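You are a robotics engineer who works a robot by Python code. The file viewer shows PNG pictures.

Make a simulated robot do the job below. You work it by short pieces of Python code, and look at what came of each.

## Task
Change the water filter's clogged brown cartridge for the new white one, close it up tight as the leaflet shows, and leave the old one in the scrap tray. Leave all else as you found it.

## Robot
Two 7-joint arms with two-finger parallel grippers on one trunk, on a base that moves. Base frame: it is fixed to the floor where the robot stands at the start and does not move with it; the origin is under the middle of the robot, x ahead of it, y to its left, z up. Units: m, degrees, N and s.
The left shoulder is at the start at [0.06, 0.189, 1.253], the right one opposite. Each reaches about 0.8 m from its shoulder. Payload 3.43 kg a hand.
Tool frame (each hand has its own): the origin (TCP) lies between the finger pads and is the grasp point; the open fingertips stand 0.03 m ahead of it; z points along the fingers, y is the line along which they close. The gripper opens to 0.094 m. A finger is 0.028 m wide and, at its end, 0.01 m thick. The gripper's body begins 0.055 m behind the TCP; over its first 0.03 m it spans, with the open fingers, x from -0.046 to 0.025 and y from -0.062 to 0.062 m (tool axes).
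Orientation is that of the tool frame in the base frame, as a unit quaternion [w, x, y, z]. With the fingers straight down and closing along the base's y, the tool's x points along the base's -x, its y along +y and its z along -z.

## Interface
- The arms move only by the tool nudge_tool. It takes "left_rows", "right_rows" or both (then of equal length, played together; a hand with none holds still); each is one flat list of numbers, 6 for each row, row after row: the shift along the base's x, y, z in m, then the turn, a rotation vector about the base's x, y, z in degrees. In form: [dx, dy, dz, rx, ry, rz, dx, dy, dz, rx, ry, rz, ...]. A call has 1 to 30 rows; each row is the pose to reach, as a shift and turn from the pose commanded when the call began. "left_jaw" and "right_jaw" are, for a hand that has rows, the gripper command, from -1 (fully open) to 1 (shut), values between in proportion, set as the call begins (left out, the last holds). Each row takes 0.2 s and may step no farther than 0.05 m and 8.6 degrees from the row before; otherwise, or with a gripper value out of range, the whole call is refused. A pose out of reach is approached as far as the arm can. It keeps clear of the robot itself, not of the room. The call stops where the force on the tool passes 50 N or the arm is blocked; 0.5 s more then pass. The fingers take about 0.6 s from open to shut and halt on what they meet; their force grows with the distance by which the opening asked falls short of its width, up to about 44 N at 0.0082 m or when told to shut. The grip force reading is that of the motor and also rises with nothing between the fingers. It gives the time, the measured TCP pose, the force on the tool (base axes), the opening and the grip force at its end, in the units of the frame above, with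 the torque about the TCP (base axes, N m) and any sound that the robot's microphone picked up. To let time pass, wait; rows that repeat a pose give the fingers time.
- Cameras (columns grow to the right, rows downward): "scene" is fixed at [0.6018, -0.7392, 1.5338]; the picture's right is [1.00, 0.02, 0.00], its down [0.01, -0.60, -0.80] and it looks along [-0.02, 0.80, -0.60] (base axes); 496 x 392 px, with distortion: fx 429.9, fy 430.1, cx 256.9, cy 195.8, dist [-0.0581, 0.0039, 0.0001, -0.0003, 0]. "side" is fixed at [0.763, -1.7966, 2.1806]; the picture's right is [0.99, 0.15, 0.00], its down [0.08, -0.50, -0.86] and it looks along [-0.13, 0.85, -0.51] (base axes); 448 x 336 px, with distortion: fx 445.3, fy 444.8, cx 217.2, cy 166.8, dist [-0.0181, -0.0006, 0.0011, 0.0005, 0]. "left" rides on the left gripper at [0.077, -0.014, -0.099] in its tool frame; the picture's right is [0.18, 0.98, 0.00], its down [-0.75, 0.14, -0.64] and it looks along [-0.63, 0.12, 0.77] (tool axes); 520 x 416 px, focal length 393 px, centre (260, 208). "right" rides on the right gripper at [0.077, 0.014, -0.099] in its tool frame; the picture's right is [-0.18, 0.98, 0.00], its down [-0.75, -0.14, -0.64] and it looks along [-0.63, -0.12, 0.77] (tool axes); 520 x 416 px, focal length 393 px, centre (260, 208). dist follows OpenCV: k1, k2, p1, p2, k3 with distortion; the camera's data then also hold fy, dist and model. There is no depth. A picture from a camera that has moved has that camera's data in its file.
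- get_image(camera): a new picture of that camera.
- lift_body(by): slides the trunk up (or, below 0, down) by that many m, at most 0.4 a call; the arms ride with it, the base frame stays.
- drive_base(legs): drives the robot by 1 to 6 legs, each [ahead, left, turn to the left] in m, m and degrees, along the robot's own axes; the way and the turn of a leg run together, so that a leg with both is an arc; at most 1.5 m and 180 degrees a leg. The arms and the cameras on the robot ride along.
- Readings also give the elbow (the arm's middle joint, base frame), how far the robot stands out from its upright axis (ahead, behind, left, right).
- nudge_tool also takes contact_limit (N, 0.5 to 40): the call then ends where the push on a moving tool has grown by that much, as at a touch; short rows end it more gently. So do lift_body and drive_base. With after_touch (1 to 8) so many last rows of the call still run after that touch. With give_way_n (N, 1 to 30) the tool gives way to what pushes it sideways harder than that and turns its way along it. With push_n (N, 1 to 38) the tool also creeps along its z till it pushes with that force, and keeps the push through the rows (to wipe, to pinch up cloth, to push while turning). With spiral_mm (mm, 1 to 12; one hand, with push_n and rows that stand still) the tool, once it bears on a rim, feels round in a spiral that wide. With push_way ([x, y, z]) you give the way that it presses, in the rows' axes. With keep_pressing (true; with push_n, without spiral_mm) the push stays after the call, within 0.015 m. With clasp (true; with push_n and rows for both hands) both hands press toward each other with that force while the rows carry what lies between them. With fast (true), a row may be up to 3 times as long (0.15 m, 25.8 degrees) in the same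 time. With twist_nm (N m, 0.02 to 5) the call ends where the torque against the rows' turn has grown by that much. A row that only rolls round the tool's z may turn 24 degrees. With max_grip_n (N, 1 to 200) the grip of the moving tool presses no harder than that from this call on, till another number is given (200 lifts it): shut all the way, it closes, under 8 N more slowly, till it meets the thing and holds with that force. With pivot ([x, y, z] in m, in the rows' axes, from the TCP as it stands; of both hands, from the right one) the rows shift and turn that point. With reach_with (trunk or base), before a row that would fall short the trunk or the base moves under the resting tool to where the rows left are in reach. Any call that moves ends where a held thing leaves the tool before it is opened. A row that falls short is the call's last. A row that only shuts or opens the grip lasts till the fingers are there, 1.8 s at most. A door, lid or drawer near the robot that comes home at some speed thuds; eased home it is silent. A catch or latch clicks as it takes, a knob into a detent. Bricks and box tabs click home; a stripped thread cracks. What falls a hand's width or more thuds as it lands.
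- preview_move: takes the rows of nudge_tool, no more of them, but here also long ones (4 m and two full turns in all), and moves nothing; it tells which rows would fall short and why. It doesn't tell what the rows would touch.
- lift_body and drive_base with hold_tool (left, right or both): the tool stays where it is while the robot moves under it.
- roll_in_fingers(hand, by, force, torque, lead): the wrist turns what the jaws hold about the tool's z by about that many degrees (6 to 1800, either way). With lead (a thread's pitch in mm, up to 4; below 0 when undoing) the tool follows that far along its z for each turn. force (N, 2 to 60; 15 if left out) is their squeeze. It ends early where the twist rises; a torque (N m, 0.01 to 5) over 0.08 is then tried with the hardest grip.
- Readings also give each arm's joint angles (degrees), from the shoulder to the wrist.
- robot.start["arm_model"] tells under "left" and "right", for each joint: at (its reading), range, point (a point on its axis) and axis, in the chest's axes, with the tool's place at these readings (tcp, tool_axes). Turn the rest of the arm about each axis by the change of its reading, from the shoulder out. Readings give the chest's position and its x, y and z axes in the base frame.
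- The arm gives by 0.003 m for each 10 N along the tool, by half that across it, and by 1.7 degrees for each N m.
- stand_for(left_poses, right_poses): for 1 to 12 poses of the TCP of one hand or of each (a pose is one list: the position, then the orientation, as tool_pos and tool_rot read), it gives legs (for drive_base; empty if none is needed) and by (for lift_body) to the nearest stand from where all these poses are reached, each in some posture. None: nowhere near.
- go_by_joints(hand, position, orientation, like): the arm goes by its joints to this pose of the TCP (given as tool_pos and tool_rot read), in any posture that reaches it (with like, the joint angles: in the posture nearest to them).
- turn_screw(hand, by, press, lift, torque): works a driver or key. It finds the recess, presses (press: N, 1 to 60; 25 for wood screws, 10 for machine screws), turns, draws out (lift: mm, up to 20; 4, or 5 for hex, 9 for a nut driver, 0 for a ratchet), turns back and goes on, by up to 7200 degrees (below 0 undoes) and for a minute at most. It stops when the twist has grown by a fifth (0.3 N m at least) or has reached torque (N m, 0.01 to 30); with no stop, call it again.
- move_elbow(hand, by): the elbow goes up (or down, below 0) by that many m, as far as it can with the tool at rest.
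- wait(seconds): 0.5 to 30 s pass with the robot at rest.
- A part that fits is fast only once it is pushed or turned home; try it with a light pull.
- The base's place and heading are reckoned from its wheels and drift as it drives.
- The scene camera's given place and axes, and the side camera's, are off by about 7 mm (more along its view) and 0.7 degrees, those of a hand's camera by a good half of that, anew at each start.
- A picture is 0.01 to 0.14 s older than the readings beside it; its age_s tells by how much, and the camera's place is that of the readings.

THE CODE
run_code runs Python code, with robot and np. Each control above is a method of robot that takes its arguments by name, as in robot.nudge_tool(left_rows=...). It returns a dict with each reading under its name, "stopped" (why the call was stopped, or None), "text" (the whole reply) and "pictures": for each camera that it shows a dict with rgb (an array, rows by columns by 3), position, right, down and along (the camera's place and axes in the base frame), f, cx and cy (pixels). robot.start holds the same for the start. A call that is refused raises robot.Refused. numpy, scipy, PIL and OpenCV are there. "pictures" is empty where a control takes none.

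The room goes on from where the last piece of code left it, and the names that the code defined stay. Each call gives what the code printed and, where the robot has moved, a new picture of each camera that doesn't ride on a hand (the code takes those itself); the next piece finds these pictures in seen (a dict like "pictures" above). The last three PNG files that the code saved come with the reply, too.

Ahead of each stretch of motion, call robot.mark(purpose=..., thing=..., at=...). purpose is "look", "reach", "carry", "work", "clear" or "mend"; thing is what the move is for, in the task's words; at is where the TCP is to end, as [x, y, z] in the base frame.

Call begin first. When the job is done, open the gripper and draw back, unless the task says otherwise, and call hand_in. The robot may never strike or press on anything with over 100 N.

Request:
begin()

```text
The code runs in /workdir/runs/start0.
time_s: 0.0
left_tool_pos: [0.173, 0.5283, 1.1229]
left_tool_rot: [0.0, 0.0, 1.0, -0.001]
left_contact_force: [0.3, -0.3, -0.2]
left_moment: [-0.02, -0.02, -0.01]
left_finger_gap: 0.094
left_grasp_force: 0.1
left_joint angles: [71.6, 18.0, 13.8, 110.0, 0.0, 38.2, -71.6]
left_elbow: [0.1095, 0.3448, 1.5234]
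right_tool_pos: [0.3489, 0.014, 1.0572]
right_tool_rot: [0.0, 0.0, 1.0, -0.001]
right_contact_force: [0.3, 0.3, -0.8]
right_moment: [0.02, -0.03, 0.01]
right_finger_gap: 0.0943
right_grasp_force: 0.1
right_joint angles: [-34.8, 22.5, 22.6, 107.8, 0.1, 27.1, 34.8]
right_elbow: [0.2208, -0.0789, 1.4888]
trunk travel left (down, up): [-0.825, 0.165]
robot x, y, heading: [0.0008, 0.0021, 0.1]
stands out: [0.404, 0.23, 0.591, 0.278]
chest position: [-0.0002, 0.0028, 1.2525]
chest axes: [[1.0, 0.0, -0.0007], [0.0, 1.0, -0.0016], [0.0007, 0.0016, 1.0]]
at 0 s; pictures: scene, side
```

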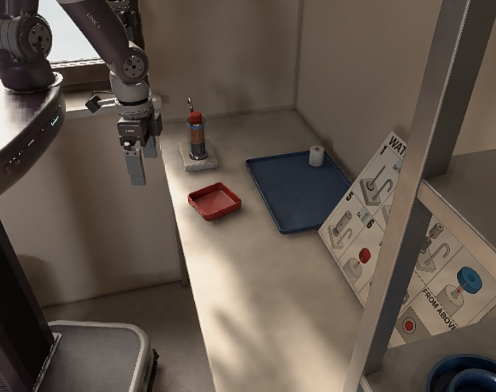

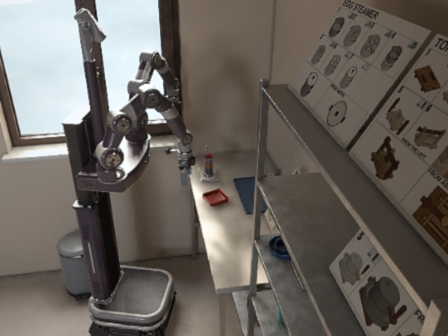

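```python
import numpy as np, cv2, os
from PIL import Image
print(robot.start.keys())
print(robot.start['arm_model'])
P0 = {}
for c in ['scene','side','left','right']:
    r = robot.get_image(camera=c)
    p = r['pictures'][c]
    P0[c]=p
    print(c, {k:v for k,v in p.items() if k!='rgb'})
def save(name, rgb, s=1, box=None):
    im = Image.fromarray(np.asarray(rgb).astype(np.uint8))
    if box: im = im.crop(box)
    if s!=1: im = im.resize((int(im.width*s), int(im.height*s)), Image.LANCZOS)
    im.save(name)
save('s.png', P0['scene']['rgb'], 2.5)
save('l.png', P0['left']['rgb'], 2)
save('r.png', P0['right']['rgb'], 2)
```

```text
dict_keys(['stopped', 'text', 'time_s', 'left_tool_pos', 'left_tool_rot', 'left_contact_force', 'left_moment', 'left_finger_gap', 'left_grasp_force', 'left_joint angles', 'left_elbow', 'right_tool_pos', 'right_tool_rot', 'right_contact_force', 'right_moment', 'right_finger_gap', 'right_grasp_force', 'right_joint angles', 'right_elbow', 'trunk travel left (down, up)', 'robot x, y, heading', 'stands out', 'chest position', 'chest axes', 'pictures', 'arm_model'])
{'left': {'at': [71.58, 17.98, 13.78, 110.03, -0.02, 38.19, -71.56], 'range': [[-129.0, 129.0], [-18.0, 155.0], [-26.0, 95.0], [2.0, 147.0], [-164.0, 164.0], [-115.0, 55.0], [-172.0, 172.0]], 'point': [[0.0592, 0.187, -0.0993], [0.0591, 0.1869, 0.0007], [0.0745, 0.2331, 0.1518], [0.1101, 0.3402, 0.2688], [0.1357, 0.4169, 0.2224], [0.1718, 0.5251, 0.078], [0.1718, 0.5252, 0.008]], 'axis': [[-0.0007, -0.0016, 1.0], [-0.9488, 0.316, -0.0002], [-0.9488, 0.316, -0.0002], [-0.9488, 0.316, -0.0002], [-0.196, -0.5881, 0.7846], [-0.9487, 0.3163, 0.0001], [-0.0006, -0.0021, 1.0]], 'slides': [False, False, False, False, False, False, False], 'tcp': [0.1719, 0.5255, -0.127], 'tool_axes': [[-1.0, 0.0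, -0.0006], [0.0, 1.0, 0.0021], [0.0006, 0.0021, -1.0]]}, 'right': {'at': [-34.83, 22.49, 22.57, 107.77, 0.05, 27.15, 34.78], 'range': [[-129.0, 129.0], [-18.0, 155.0], [-26.0, 95.0], [2.0, 147.0], [-164.0, 164.0], [-115.0, 55.0], [-172.0, 172.0]], 'point': [[0.0592, -0.1906, -0.0999], [0.0591, -0.1908, 0.0001], [0.1089, -0.1563, 0.1469], [0.2212, -0.0783, 0.2347], [0.279, -0.038, 0.1736], [0.348, 0.0102, 0.0101], [0.3481, 0.0104, -0.0599]], 'axis': [[0.0007, 0.0016, -1.0], [-0.5711, 0.8209, 0.0009], [-0.5711, 0.8209, 0.0009], [-0.5711, 0.8209, 0.0009], [0.3754, 0.2622, -0.889], [-0.5704, 0.8214, 0.0013], [0.0008, 0.0021, -1.0]], 'slides': [False, False, False, False, False, False, False], 'tcp': [0.3482, 0.0106, -0.1949], 'tool_axes': [[-1.0, -0.0001, -0.0008], [-0.0001, 1.0, 0.0021], [0.0008, 0.0021, -1.0]]}}
scene {'position': array([ 0.6018, -0.7392,  1.5338]), 'right': array([0.9998, 0.0192, 0.    ]), 'down': array([ 0.0116, -0.6035, -0.7973]), 'along': array([-0.0153,  0.7971, -0.6036]), 'f': 429.9, 'cx': 256.9, 'cy': 195.8, 'fy': 430.1, 'dist': array([-0.0581,  0.0039,  0.0001, -0.0003,  0.    ]), 'model': 'radial', 'age_s': 0.032}
side {'position': array([ 0.763 , -1.7966,  2.1806]), 'right': array([0.9889, 0.1489, 0.    ]), 'down': array([ 0.0759, -0.5041, -0.8603]), 'along': array([-0.1281,  0.8507, -0.5098]), 'f': 445.3, 'cx': 217.2, 'cy': 166.8, 'fy': 444.8, 'dist': array([-0.0181, -0.0006,  0.0011,  0.0005,  0.    ]), 'model': 'radial', 'age_s': 0.032}
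left {'position': array([0.0958, 0.515 , 1.2238]), 'right': array([-0.1831,  0.9831, -0.0014]), 'down': array([0.7546, 0.1414, 0.6408]), 'along': array([ 0.6301,  0.1163, -0.7677]), 'f': 392.7, 'cx': 260.0, 'cy': 208.0, 'age_s': 0.05}
right {'position': array([0.2737, 0.0274, 1.1554]), 'right': array([ 1.853e-01,  9.827e-01, -4.000e-04]), 'down': array([ 0.7537, -0.142 ,  0.6417]), 'along': array([ 0.6305, -0.1192, -0.767 ]), 'f': 392.7, 'cx': 260.0, 'cy': 208.0, 'age_s': 0.03}
at 0 s; pictures: s.png, l.png, r.png
```

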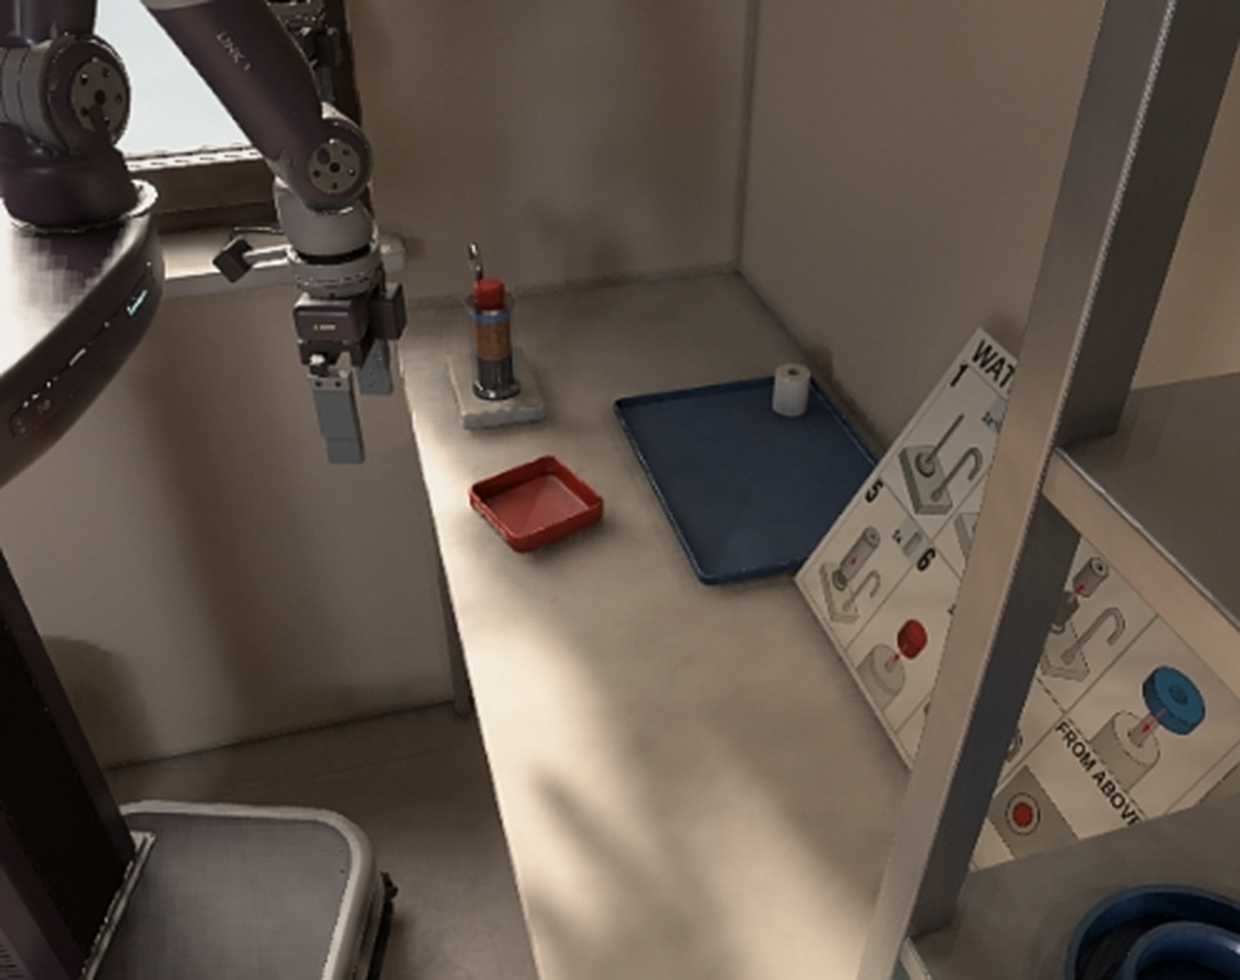

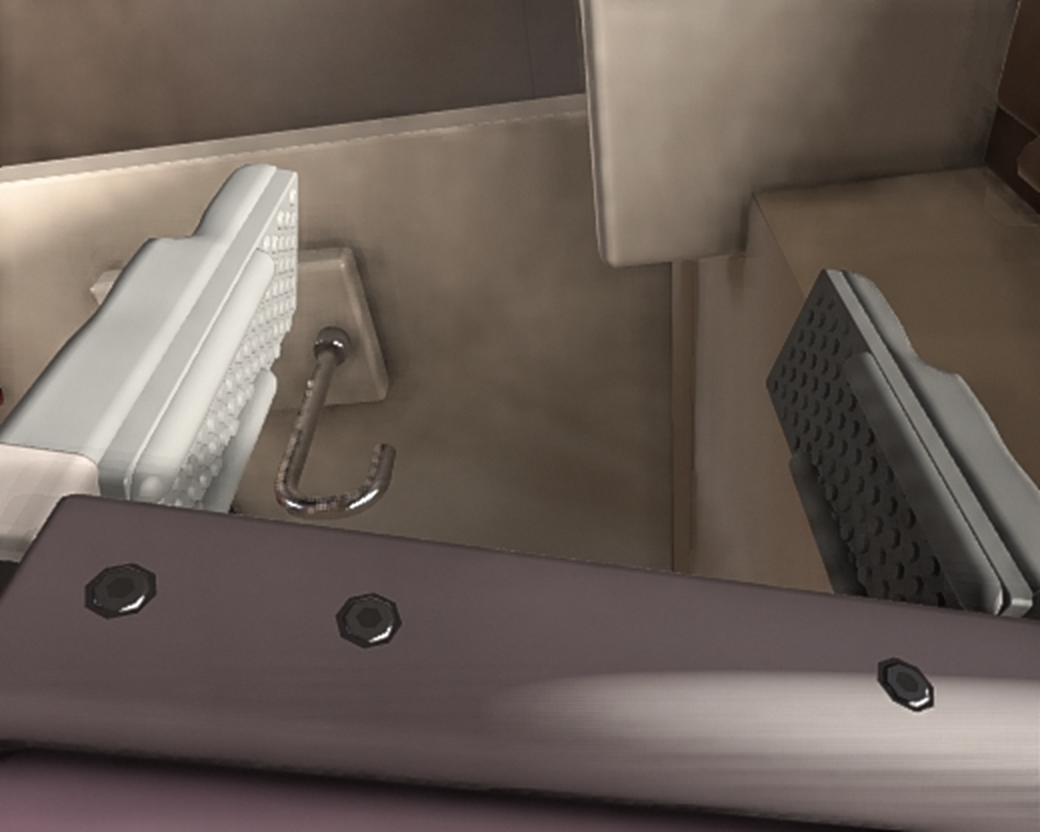

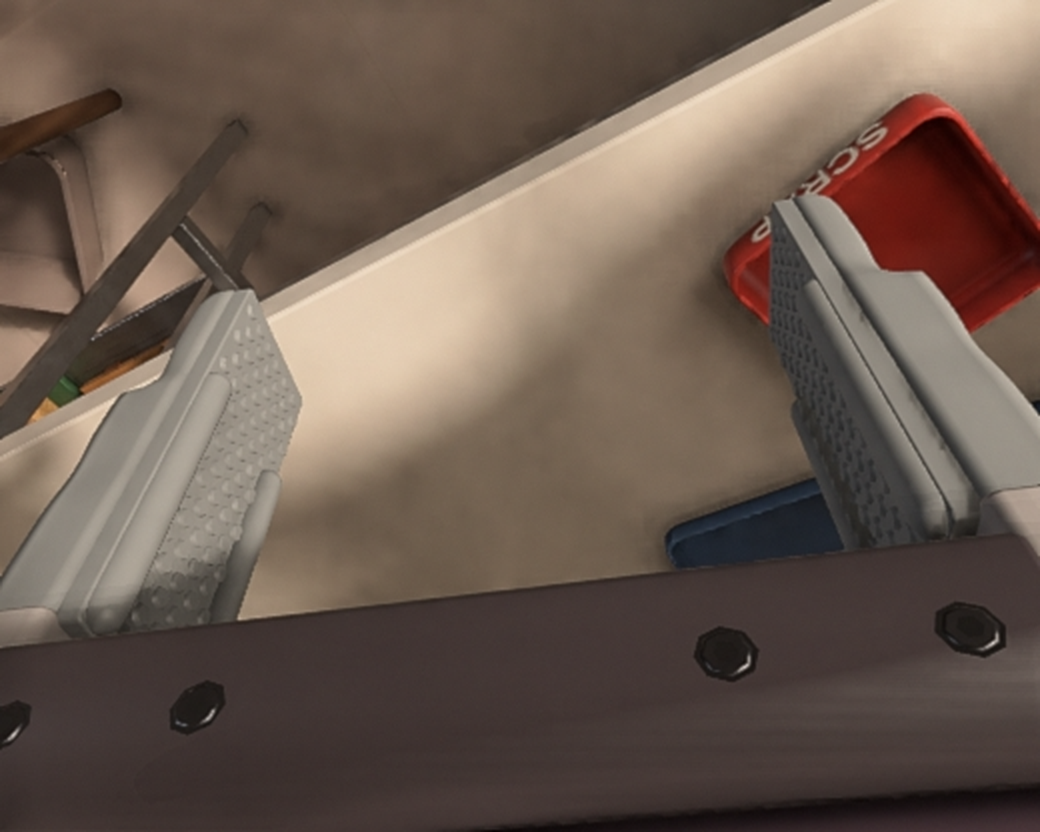

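```python
save('a.png', P0['scene']['rgb'], 8, (165,85,265,185))
save('b.png', P0['scene']['rgb'], 5, (305,120,496,360))
save('c.png', P0['side']['rgb'], 6, (170,130,330,280))
```

```text
at 0 s; pictures: a.png, b.png, c.png
```

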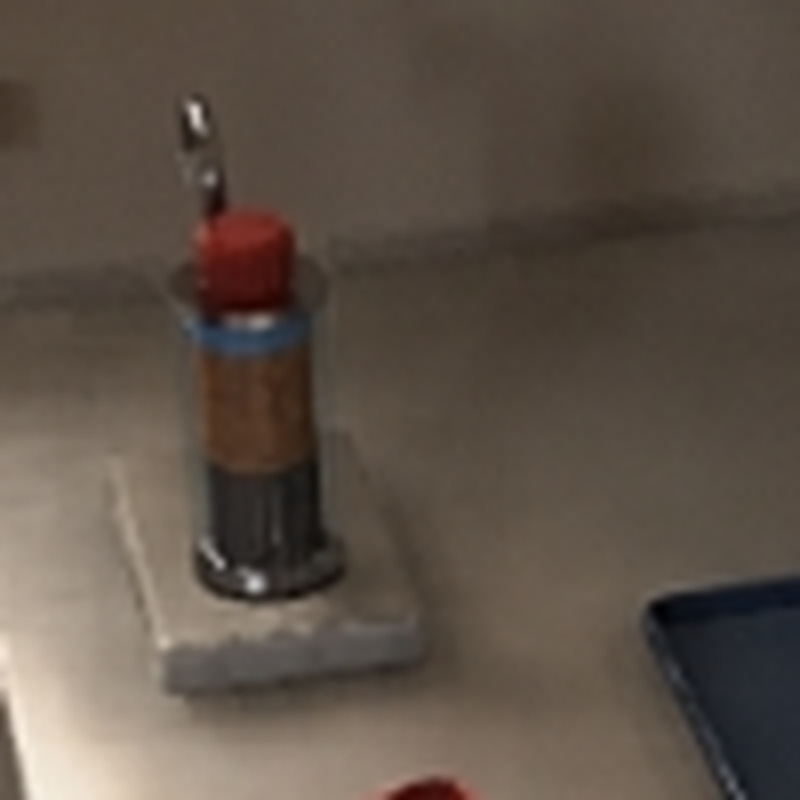

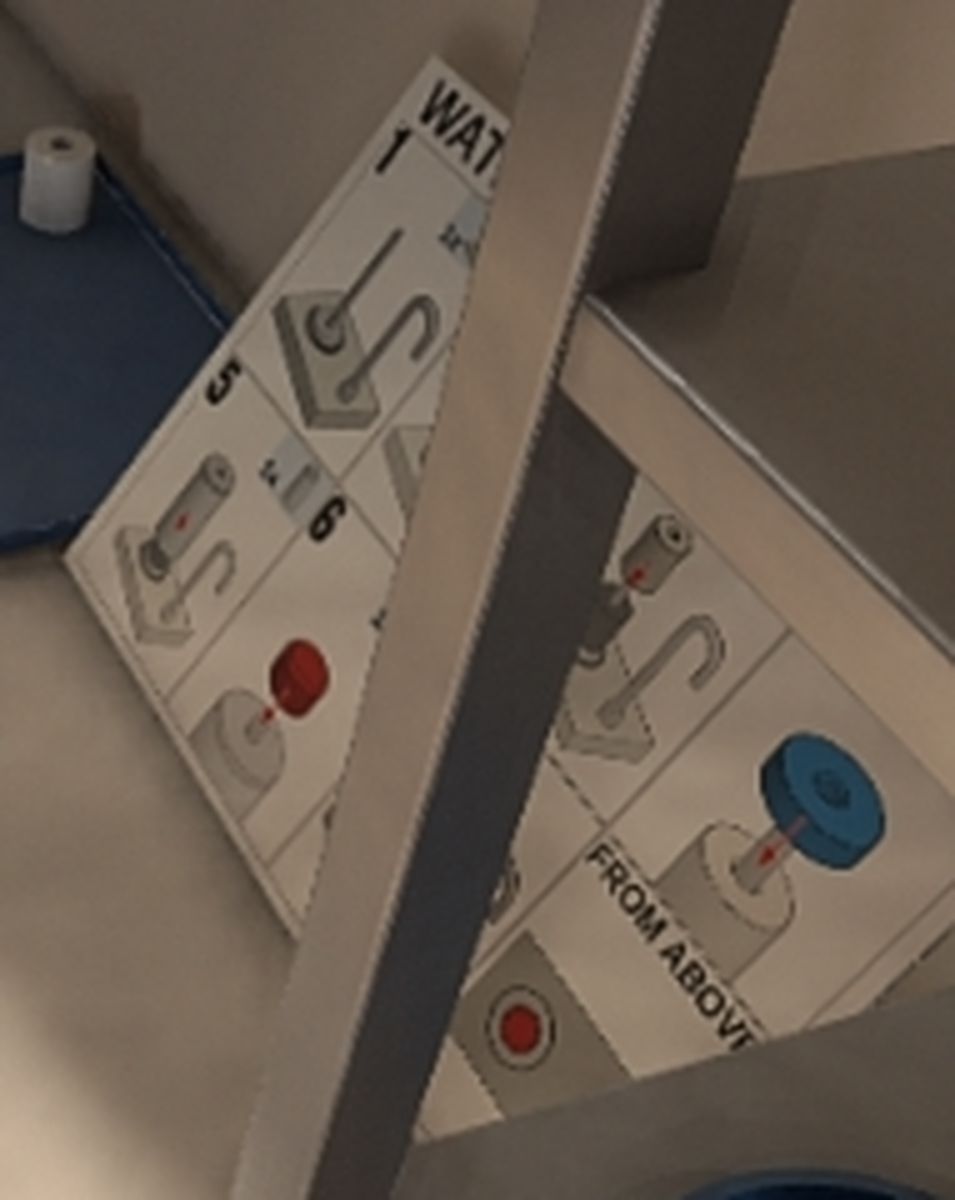

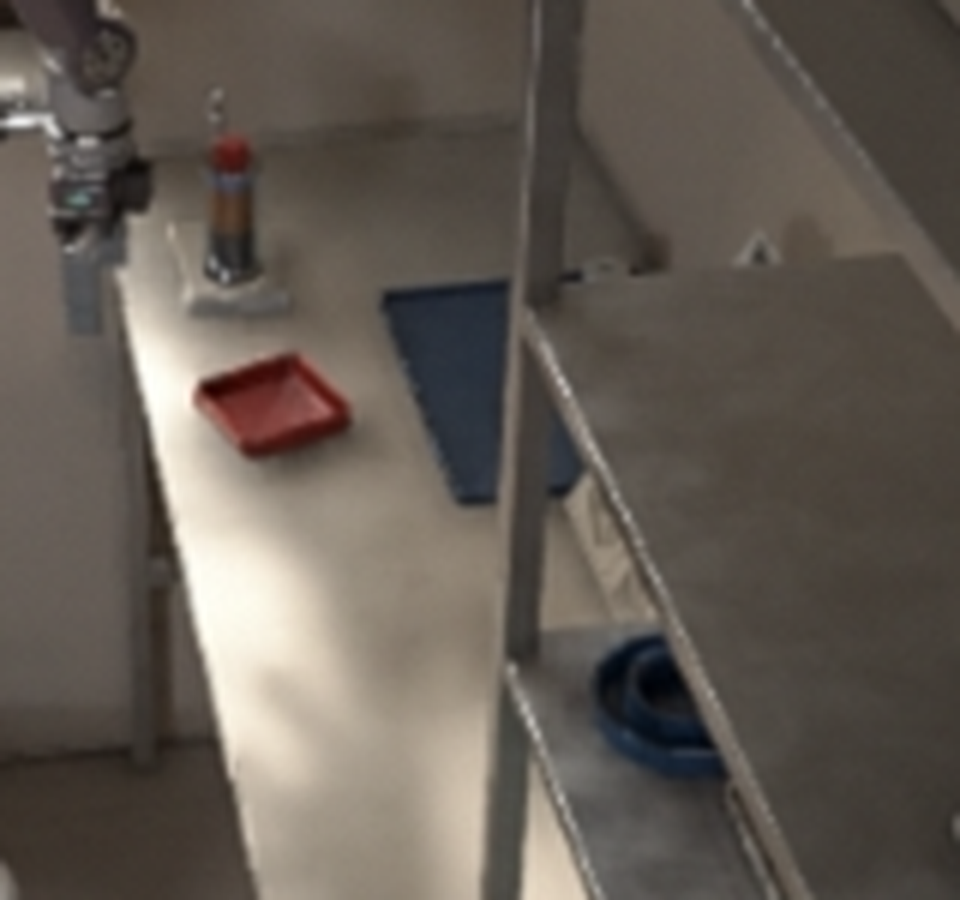

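```python
from scipy.spatial.transform import Rotation as Rot
from scipy.optimize import least_squares
def Kd(p):
    K=np.array([[p['f'],0,p['cx']],[0,p.get('fy',p['f']),p['cy']],[0,0,1.]])
    d=np.array(p['dist'],float) if 'dist' in p and p['dist'] is not None else np.zeros(5)
    return K,d
def ray(p,u,v):
    K,d=Kd(p)
    x,y=cv2.undistortPoints(np.array([[[u,v]]],float),K,d)[0,0]
    r=np.array(p['right'])*x+np.array(p['down'])*y+np.array(p['along'])
    return np.array(p['position'],float), r/np.linalg.norm(r)
def proj(p,X):
    K,d=Kd(p)
    X=np.atleast_2d(np.array(X,float))-np.array(p['position'])
    c=np.stack([X@np.array(p['right']),X@np.array(p['down']),X@np.array(p['along'])],1)
    uv,_=cv2.projectPoints(c,np.zeros(3),np.zeros(3),K,d)
    return uv[:,0,:]
def tri(obs):
    A=np.zeros((3,3));b=np.zeros(3);rs=[]
    for p,u,v in obs:
        o,r=ray(p,u,v);M=np.eye(3)-np.outer(r,r);A+=M;b+=M@o;rs.append((o,M))
    X=np.linalg.solve(A,b)
    return X,[float(np.linalg.norm(M@(X-o))) for o,M in rs]
def onz(p,u,v,z):
    o,r=ray(p,u,v);return o+r*(z-o[2])/r[2]
np.set_printoptions(precision=4,suppress=True)
S,D,L,R_=P0['scene'],P0['side'],P0['left'],P0['right']
print('knob top',tri([(S,165+245/8,85+232/8),(D,170+231/6,130+145/6)]))
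print('scrap near-left corner', tri([(S,472/2.5,492/2.5),(D,170+197/6,130+393/6),(R_,925/2,97/2)]))
print('scrap near corner', tri([(S,520/2.5,538/2.5),(D,170+250/6,130+440/6),(R_,727/2,262/2)]))
print('blue tray corner', tri([(S,703/2.5,577/2.5),(D,170+458/6,130+497/6),(R_,670/2,535/2)]))
print('spout top', tri([(S,165+195/8,85+100/8),(D,170+216/6,130+93/6),(L,335/2,510/2)]))
print('base corner', tri([(S,165+112/8,85+462/8),(D,170+170/6,130+226/6),(L,350/2,250/2)]))
```

```text
knob top (array([0.4479, 0.0768, 1.1274]), [0.009800356480327807, 0.009800356480327751])
scrap near-left corner (array([0.3991, 0.163 , 0.8338]), [0.009351265482692002, 0.014988928883158122, 0.006099287314259134])
scrap near corner (array([0.4585, 0.0853, 0.8385]), [0.007863537731541132, 0.011314033733468795, 0.003569808362385723])
blue tray corner (array([0.6437, 0.0457, 0.8286]), [0.004290026490476631, 0.012407957760665736, 0.008122186195916129])
spout top (array([0.3653, 0.4769, 0.9741]), [0.012215127148042376, 0.017449204911076197, 0.00531673488461285])
base corner (array([0.3191, 0.4587, 0.8256]), [0.01256118159382925, 0.014131164209653112, 0.0016453374751692848])
at 0 s; pictures: none, as the robot has not moved
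```

```python
zt=0.81
for n,(u,v),z in [('leaf BL',(318,231),zt),('leaf B2',(364,308),zt),('filter ring',(198.7,155.5),0.835),('white base',(316,163.5),zt+0.003),('tray FL',(246.5,161),0.825),('tray NL',(281,231),0.825),('tray FR',(322,151),0.825),
   ('scrap',(215,202),zt+0.01),('table edge',(161,135),zt),('table edge2',(215,391),zt),('corner',(295.5,108),zt),('base NL',(185,167.5),0.828),('base NR',(217.5,163.5),0.828),('base FL',(179,142.5),0.828)]:
    print(n,onz(S,u,v,z))
print('leaf TL',tri([(S,392,131),(D,170+760/6,130+235/6)]))
# height of the stack along the vertical through the ring
c=onz(S,198.7,155.5,0.835)
for z in np.arange(0.83,1.02,0.02): print(round(z,3),proj(S,[c[0],c[1],z])[0],proj(D,[c[0],c[1],z])[0],proj(L,[c[0],c[1],z])[0])
```

```text
leaf BL [0.7403 0.0727 0.81  ]
leaf B2 [ 0.8144 -0.1666  0.81  ]
filter ring [0.401  0.3856 0.835 ]
white base [0.7629 0.3814 0.813 ]
tray FL [0.5486 0.3725 0.825 ]
tray NL [0.646  0.0542 0.825 ]
tray FR [0.786  0.4363 0.825 ]
scrap [0.4711 0.1735 0.82  ]
table edge [0.2464 0.5572 0.81  ]
table edge2 [ 0.5208 -0.3528  0.81  ]
corner [0.7208 0.7769 0.81  ]
base NL [0.3667 0.3286 0.828 ]
base NR [0.4618 0.3522 0.828 ]
base FL [0.3243 0.4759 0.828 ]
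leaf TL (array([0.8645, 0.0403, 1.1069]), [0.005750013725298932, 0.005750013725299152])
0.83 [198.831 156.888] [211.5215 172.7046] [110.5268 174.9725]
0.85 [198.3063 151.3195] [211.4991 169.7627] [105.5594 184.7214]
0.87 [197.7733 145.6505] [211.4765 166.7976] [100.2522 195.1373]
0.89 [197.2316 139.8787] [211.4538 163.809 ] [ 94.569 206.291]
0.91 [196.6812 134.0017] [211.431  160.7967] [ 88.4685 218.2638]
0.93 [196.1219 128.0168] [211.408  157.7603] [ 81.903  231.1493]
0.95 [195.5536 121.9217] [211.3849 154.6997] [ 74.817 245.056]
0.97 [194.9759 115.7135] [211.3616 151.6145] [ 67.1464 260.1104]
0.99 [194.3888 109.3896] [211.3381 148.5044] [ 58.8154 276.4606]
1.01 [193.7921 102.9474] [211.3145 145.3693] [ 49.7351 294.2815]
at 0 s; pictures: none, as the robot has not moved
```

```python
from scipy.spatial.transform import Slerp
st=dict(robot.start)
def upd(r):
    for k,v in r.items():
        if k not in ('pictures',): st[k]=v
    return r
def q2R(q): return Rot.from_quat([q[1],q[2],q[3],q[0]])
def R2q(R):
    x,y,z,w=R.as_quat(); return [float(w),float(x),float(y),float(z)]
def pose(h): return np.array(st[h+'_tool_pos'],float), q2R(st[h+'_tool_rot'])
RD=Rot.from_matrix(np.diag([-1,1,-1.]))
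def ori(yaw=0,tilt=0,roll=0):
    # tilt>0: fingers point forward along heading yaw; roll about tool z
    return Rot.from_euler('z',yaw,degrees=True)*Rot.from_euler('y',-tilt,degrees=True)*RD*Rot.from_euler('z',roll,degrees=True)
def path(h,wps,step=0.04,astep=7.5,n=None,blend=0.03,start=None):
    p0,R0=pose(h) if start is None else start
    Ps=[p0]+[np.array(w[0],float) for w in wps]; Rs=[R0]
    for w in wps: Rs.append(w[1] if len(w)>1 and w[1] is not None else Rs[-1])
    cost=[0]
    for i in range(1,len(Ps)):
        cost.append(cost[-1]+max(np.linalg.norm(Ps[i]-Ps[i-1])/step,np.degrees((Rs[i]*Rs[i-1].inv()).magnitude())/astep,1e-4))
    cost=np.array(cost); T=cost[-1]
    sl=Slerp(cost,Rot.concatenate(Rs)); Ps=np.array(Ps)
    def at(s): return np.array([np.interp(s,cost,Ps[:,k]) for k in range(3)])
    N=n or int(np.ceil(T*1.0+1.2))
    # ease in and out
    w=np.ones(N)
    if N>=4: w[0]=0.55; w[-1]=0.45
    ss=np.cumsum(w)/w.sum()*T
    rows=[]
    for s in ss:
        s=min(s,T); b=min(blend/step,s,T-s)
        p=np.mean([at(s+d) for d in np.linspace(-b,b,9)],0)
        rows.append(np.r_[p-p0,np.degrees((sl(s)*R0.inv()).as_rotvec())])
    return np.array(rows)
def flat(r): return [float(x) for x in np.asarray(r).ravel()]
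def show(r,hs=('left','right')):
    print('t',r.get('time_s'),'stopped:',r.get('stopped'))
    for h in hs:
        print(h,r.get(h+'_tool_pos'),r.get(h+'_tool_rot'),'F',r.get(h+'_contact_force'),'M',r.get(h+'_moment'),'gap',r.get(h+'_finger_gap'),'grip',r.get(h+'_grasp_force'),'q',r.get(h+'_joint angles'))
    known=('time_s','left_','right_','trunk travel','robot x','stands out','chest ')
    for l in r['text'].split('\n'):
        if not l.startswith(known): print('  >',l)
def go(h,wps,jaw=None,hold=0,**kw):
    pk={k:kw.pop(k) for k in ('step','astep','n','blend') if k in kw}
    rows=path(h,wps,**pk)
    if hold: rows=np.vstack([rows]+[rows[-1:]]*hold)
    a={h+'_rows':flat(rows)}
    if jaw is not None: a[h+'_jaw']=jaw
    r=upd(robot.nudge_tool(**a,**kw)); show(r,(h,)); return r
def pv(h,wps,**pk):
    r=robot.preview_move(**{h+'_rows':flat(path(h,wps,**pk))}); print(r['text']); return r
def jaw(gap): return float(1-2*gap/0.094)
PIC={}
def snap(c,name=None):
    p=robot.get_image(camera=c)['pictures'][c]
    if name: PIC[name]=p
    return p
pv('right',[([0.52,-0.02,1.10],ori(-10,47))])
def pl(p,R): return [float(x) for x in p]+R2q(R)
for nm,lp,rp in [('L all',[pl([0.40,0.385,1.10],ori(20)),pl([0.40,0.385,0.9],ori(20)),pl([0.763,0.381,0.84],ori(15)),pl([0.47,0.17,0.85],ori(0))],None),
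  ('R all',None,[pl([0.40,0.385,1.10],ori(60)),pl([0.40,0.385,0.9],ori(60)),pl([0.763,0.381,0.84],ori(45)),pl([0.47,0.17,0.85],ori(45))]),
  ('L nowhite',[pl([0.40,0.385,1.10],ori(20)),pl([0.40,0.385,0.9],ori(20)),pl([0.60,0.3,0.84],ori(15)),pl([0.47,0.17,0.85],ori(0))],None),
  ('L tilt white',[pl([0.40,0.385,1.05],ori(20,45)),pl([0.40,0.385,0.9],ori(20,45)),pl([0.763,0.381,0.84],ori(15,45))],None)]:
    a={}
    if lp:a['left_poses']=lp
    if rp:a['right_poses']=rp
    print(nm,robot.stand_for(**a)['text'])
```

```text
every row is in reach
L all legs: [[0.45, -0.15, 0.0]]
by: 0.0
R all legs: [[0.15, 0.225, 0.0], [0.0, 0.0, 60.0]]
by: 0.0
L nowhite legs: [[0.15, 0.0, 0.0]]
by: 0.0
L tilt white legs: [[0.15, -0.075, 0.0]]
by: -0.2
at 0 s; pictures: scene, side
```

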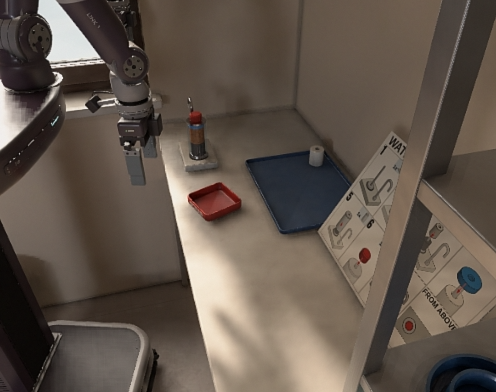

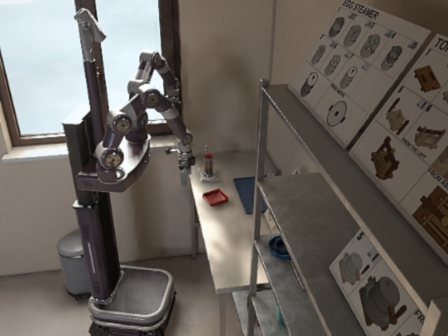

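```python
robot.mark(purpose='look',thing='leaflet',at=[0.52,-0.02,1.10])
r=go('right',[([0.52,-0.02,1.10],ori(-10,47))])
p=snap('right','leaf')
save('a.png',p['rgb'][::-1,::-1],2.5)
```

```text
t 2.2 stopped: None
right [0.52, -0.0224, 1.0978] [0.397, 0.078, 0.914, -0.032] F [-0.2, -0.7, 0.5] M [0.02, 0.01, -0.01] gap 0.0943 grip 0.0 q [-31.4, 3.5, 67.3, 71.4, -92.1, 28.6, 123.4]
  > right joints allow a turn about the tool's z of: [70.0, -320.0]
at 2 s; pictures: scene, side, a.png
```

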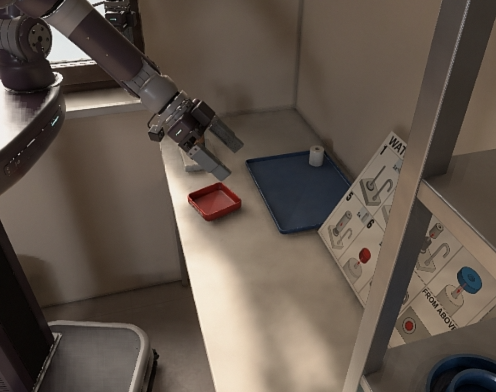

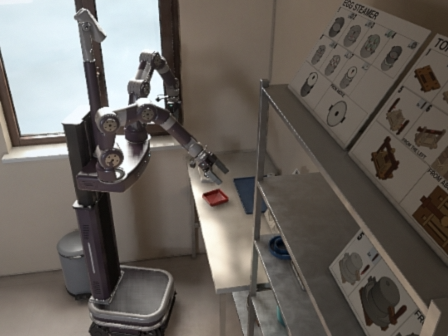

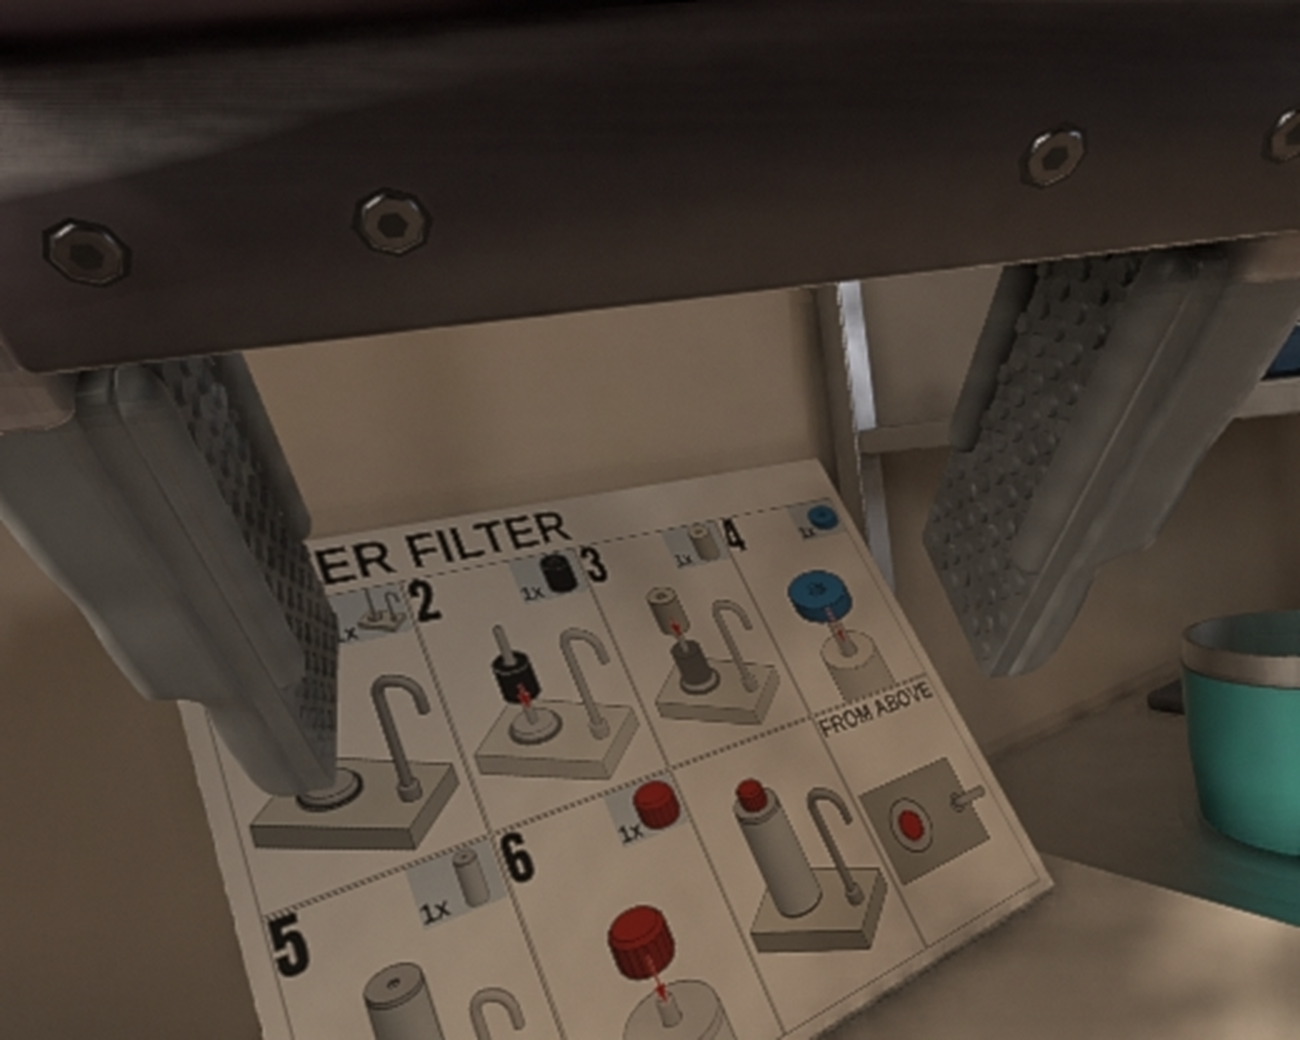

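```python
im=PIC['leaf']['rgb'][::-1,::-1].astype(float)
im2=np.clip(im*1.7,0,255)
save('a.png',im2,6,(225,185,400,310))
save('b.png',im2,6,(190,280,425,416))
save('c.png',im2,6,(90,210,270,416))
```

```text
at 2 s; pictures: a.png, b.png, c.png
```

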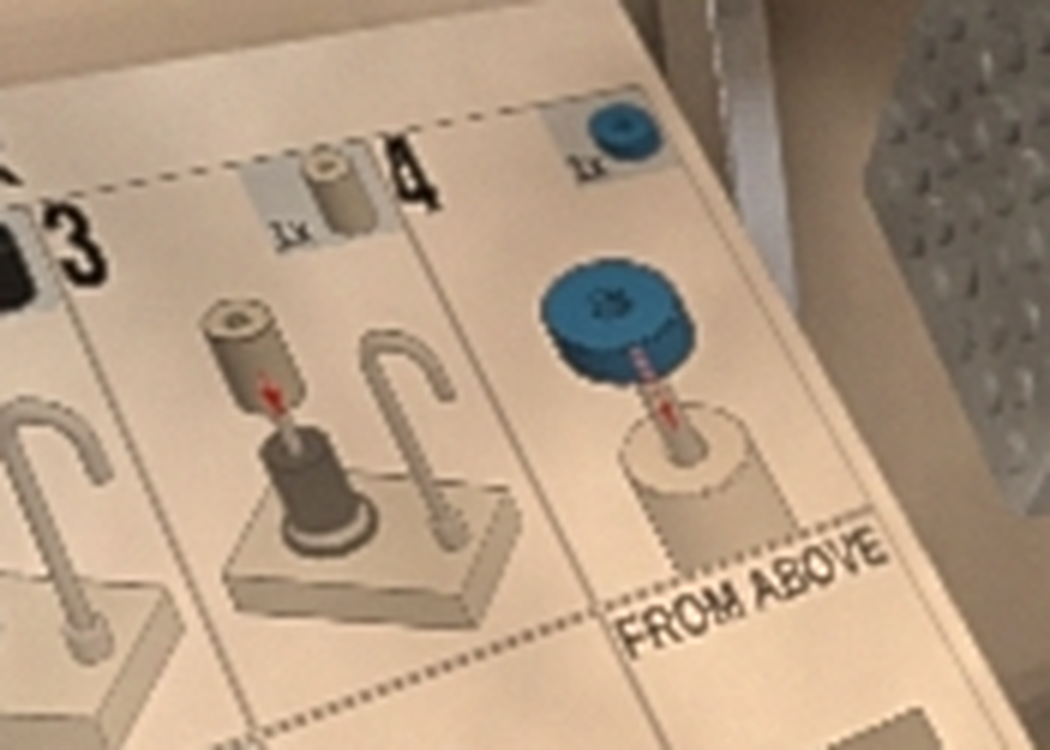

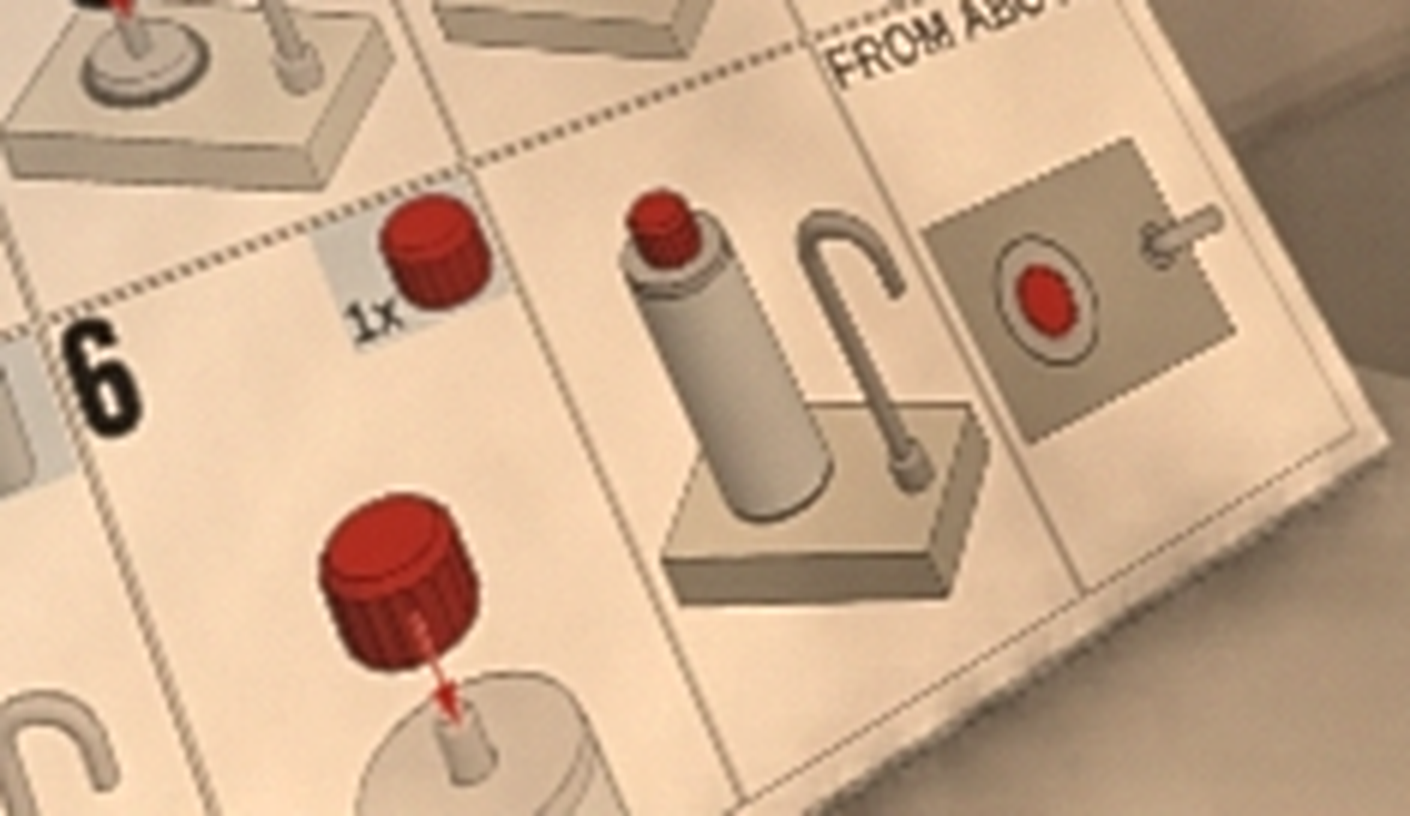

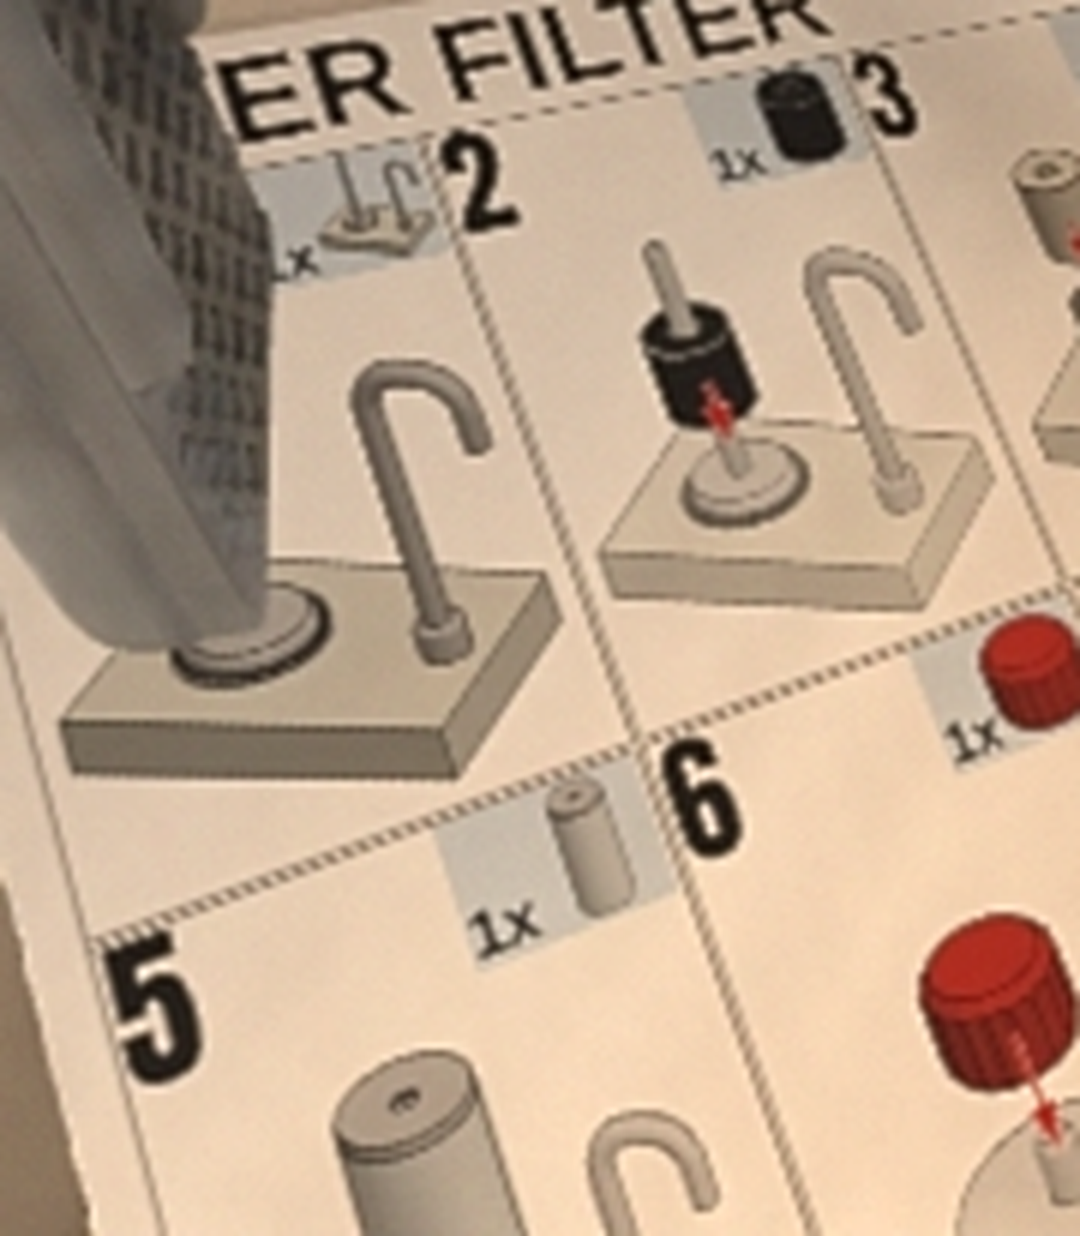

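```python
AM=robot.start['arm_model']
def fk(h,q):
    m=AM[h]; Rm=np.eye(3); t=np.zeros(3); pts=[]
    for i in range(7):
        a=np.array(m['axis'][i]); a=a/np.linalg.norm(a); p=np.array(m['point'][i])
        pts.append(Rm@p+t)
        Ri=Rot.from_rotvec(a*np.radians(q[i]-m['at'][i])).as_matrix()
        t=Rm@(p-Ri@p)+t; Rm=Rm@Ri
    return Rm@np.array(m['tcp'])+t, Rm@np.array(m['tool_axes']).T, np.array(pts)
def ik(h,P,R,stand,q0=None):
    x,y,hd,z=stand
    Rb=Rot.from_euler('z',hd,degrees=True)
    Pl=Rb.inv().apply(np.array(P)-[x,y,z]); Rl=(Rb.inv()*R).as_matrix()
    lo,hi=np.array(AM[h]['range']).T
    if q0 is None:
        sh=np.array(AM[h]['point'][1]); w=Pl-0.205*Rl[:,2]; az=np.degrees(np.arctan2(w[1]-sh[1],w[0]-sh[0]))
        q0=np.array([az if h=='left' else -az,25,25,95,0,20,0.])
    q0=np.clip(q0,lo+3,hi-3)
    def f(q):
        p,Rm,_=fk(h,q)
        return np.r_[(p-Pl)*1000,np.degrees(Rot.from_matrix(Rm@Rl.T).as_rotvec())*5,(q-q0)*0.003]
    s=least_squares(f,q0,bounds=(lo+2,hi-2))
    return s.x,np.linalg.norm(s.fun[:6]),Rb.apply(fk(h,s.x)[2])+[x,y,z]
print('spout foot',onz(L,166,172,0.84),'slab corners',onz(L,176,125,0.828),onz(L,193,199,0.828),onz(L,48,140,0.828))
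print('table far edge',onz(L,336,135,0.81),onz(L,336,280,0.81))
print('base bin front',onz(S,150,345,0.33),onz(S,135,326,0.33),onz(S,155,355,0.1))
F=np.array([0.40,0.385])
for stand in [(0.17,-0.02,20,1.2525),(0.20,-0.02,25,1.2525),(0.20,-0.02,25,1.17),(0.22,0.0,30,1.2)]:
    print(stand)
    for nm,h,P,R in [('knob','left',[*F,0.975],ori(45)),('knob hi','left',[*F,1.06],ori(45)),('brown','left',[*F,0.92],ori(45)),('tray','left',[0.60,0.32,0.845],ori(20)),('scrap','left',[0.47,0.17,0.86],ori(10)),
        ('white30','left',[0.763,0.381,0.85],ori(20,30)),('white30hi','left',[0.763,0.381,0.91],ori(20,30)),('white20','left',[0.763,0.381,0.85],ori(20,20)),('ins30','left',[*F,0.92],ori(45,30)),('ins30hi','left',[*F,1.02],ori(45,30)),
        ('hous','right',[*F,0.885],ori(90,60)),('houshi','right',[*F,1.02],ori(90,60)),('wait','right',[0.58,0.05,1.0],ori(70,60))]:
        q,e,pts=ik(h,P,R,stand); print('  ',nm,np.round(q),round(e,1))
```

```text
spout foot [0.3768 0.4537 0.84  ] slab corners [0.3193 0.4607 0.828 ] [0.4217 0.4873 0.828 ] [0.3655 0.3171 0.828 ]
table far edge [0.3078 0.6457 0.81  ] [0.5621 0.7265 0.81  ]
base bin front [0.2441 0.0524 0.33  ] [0.1784 0.1233 0.33  ] [0.2035 0.1615 0.1   ]
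(0.17, -0.02, 20, 1.2525)
   knob [ 21.  27.  36. 106.   0.  12.   3.] 0.0
   knob hi [ 21.  15.  29. 112.   0.  24.   4.] 0.0
   brown [ 21.  36.  38. 100.   1.   6.   3.] 0.0
   tray [-2. 70. 19. 64.  0. 27.  2.] 0.0
   scrap [-21.  49.  36.  97.  -3.  -2.  15.] 0.0
   white30 [-1. 95.  2. 36. -2. 17.  3.] 0.0
   white30hi [-1. 80.  9. 47. -2. 15.  4.] 0.0
   white20 [ -1. 111. -12.  20.  -1.  41.   2.] 8.0
   ins30 [ 19.  28.  58. 105.   4. -41.   2.] 0.0
   ins30hi [ 19.   9.  49. 122.   6. -29.  -0.] 0.0
   hous [-54.  71.  31.  64. -19. -46.   6.] 0.0
   houshi [-54.  45.  34.  81. -21. -40.   8.] 0.0
   wait [  5.  31.  51. 106. -51. -65.  -8.] 0.0
(0.2, -0.02, 25, 1.2525)
   knob [ 18.  26.  36. 108.   0.  10.   2.] 0.0
   knob hi [ 18.  14.  29. 114.   0.  23.   2.] 0.0
   brown [ 18.  35.  39. 101.   1.   4.   1.] 0.0
   tray [-6. 68. 21. 67.  0. 24.  1.] 0.0
   scrap [-26.  46.  41.  96.  -2.  -3.  13.] 0.0
   white30 [-6. 89.  7. 42. -2. 12.  2.] 0.0
   white30hi [-6. 76. 12. 51. -2. 12.  2.] 0.0
   white20 [ -6. 104.  -7.  25.  -0.  37.   1.] 0.0
   ins30 [ 17.  27.  60. 106.   2. -43.   1.] 0.0
   ins30hi [ 17.   7.  50. 123.   3. -30.   0.] 0.0
   hous [-55.  67.  35.  66. -11. -49.   3.] 0.0
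   houshi [-55.  41.  38.  83. -13. -43.   4.] 0.0
   wait [ 10.  26.  60. 110. -49. -70. -14.] 0.0
(0.2, -0.02, 25, 1.17)
   knob [ 18.  14.  30. 114.   0.  23.   2.] 0.0
   knob hi [ 18.   4.  22. 115.   0.  38.   2.] 0.0
   brown [ 18.  22.  34. 110.   0.  14.   2.] 0.0
   tray [-6. 53. 22. 76.  0. 29.  1.] 0.0
   scrap [-26.  30.  39. 106.   1.   4.  10.] 0.0
   white30 [-6. 72. 13. 53. -1. 13.  2.] 0.0
   white30hi [-6. 62. 14. 58. -1. 16.  2.] 0.0
   white20 [-6. 80.  4. 43. -0. 32.  1.] 0.0
   ins30 [ 17.  11.  52. 121.   3. -33.   0.] 0.0
   ins30hi [ 17.  -5.  36. 133.   6. -14.  -3.] 0.0
   hous [-55.  50.  39.  77. -12. -46.   3.] 0.0
   houshi [-55.  28.  35.  91. -15. -35.   8.] 0.0
   wait [ 10.  11.  49. 126. -52. -64.  -6.] 0.0
(0.22, 0.0, 30, 1.2)
   knob [ 11.  16.  33. 115.   0.  16.   4.] 0.0
   knob hi [ 11.   5.  25. 118.   0.  31.   4.] 0.0
   brown [ 11.  25.  38. 110.   1.   8.   3.] 0.0
   tray [-13.  57.  24.  75.   0.  25.   3.] 0.0
   scrap [-34.  35.  41. 103.   7.   1.   7.] 0.0
   white30 [-12.  75.  14.  52.  -7.  10.   9.] 0.0
   white30hi [-12.  64.  15.  58.  -5.  12.   8.] 0.0
   white20 [-12.  83.   5.  43.  -1.  29.   3.] 0.0
   ins30 [  9.  15.  57. 117.   5. -39.   2.] 0.0
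   ins30hi [  9.  -2.  42. 133.   8. -22.  -2.] 0.0
   hous [-54.  51.  44.  78.  -6. -53.   1.] 0.0
   houshi [-54.  26.  42.  94.  -7. -43.   2.] 0.0
   wait [ 23.  14.  58. 125. -56. -69. -16.] 0.0
at 2 s; pictures: none, as the robot has not moved
```

```python
STAND=(0.21,-0.02,25)
def to_start(P,R):
    Rb=Rot.from_euler('z',STAND[2],degrees=True)
    return Rb.inv().apply(np.array(P)-[STAND[0],STAND[1],0]), Rb.inv()*R
def both(lw,rw,**pk):
    a=path('left',lw,**pk); b=path('right',rw,**pk); n=max(len(a),len(b))
    pk=dict(pk); pk['n']=n
    return path('left',lw,**pk),path('right',rw,**pk)
lw=[to_start([0.40,0.385,1.08],ori(45))]; rw=[to_start([0.41,0.255,0.96],ori(92,58))]
print(lw[0][0],rw[0][0])
a,b=both(lw,rw); print(len(a))
print(robot.preview_move(left_rows=flat(a),right_rows=flat(b))['text'])
```

```text
[0.3434 0.2868 1.08  ] [0.2975 0.1647 0.96  ]
12
right hand would fall short: row 7, 8, 9, 10, 11, 12 (row 7: joint 3, 7 at its end (1 is at the shoulder); short by 0.027 m and 7.0 degrees; another posture of the arm reaches the last pose; with reach_with the robot looks for a place from which the rows are in reach)
at 2 s; pictures: scene, side
```

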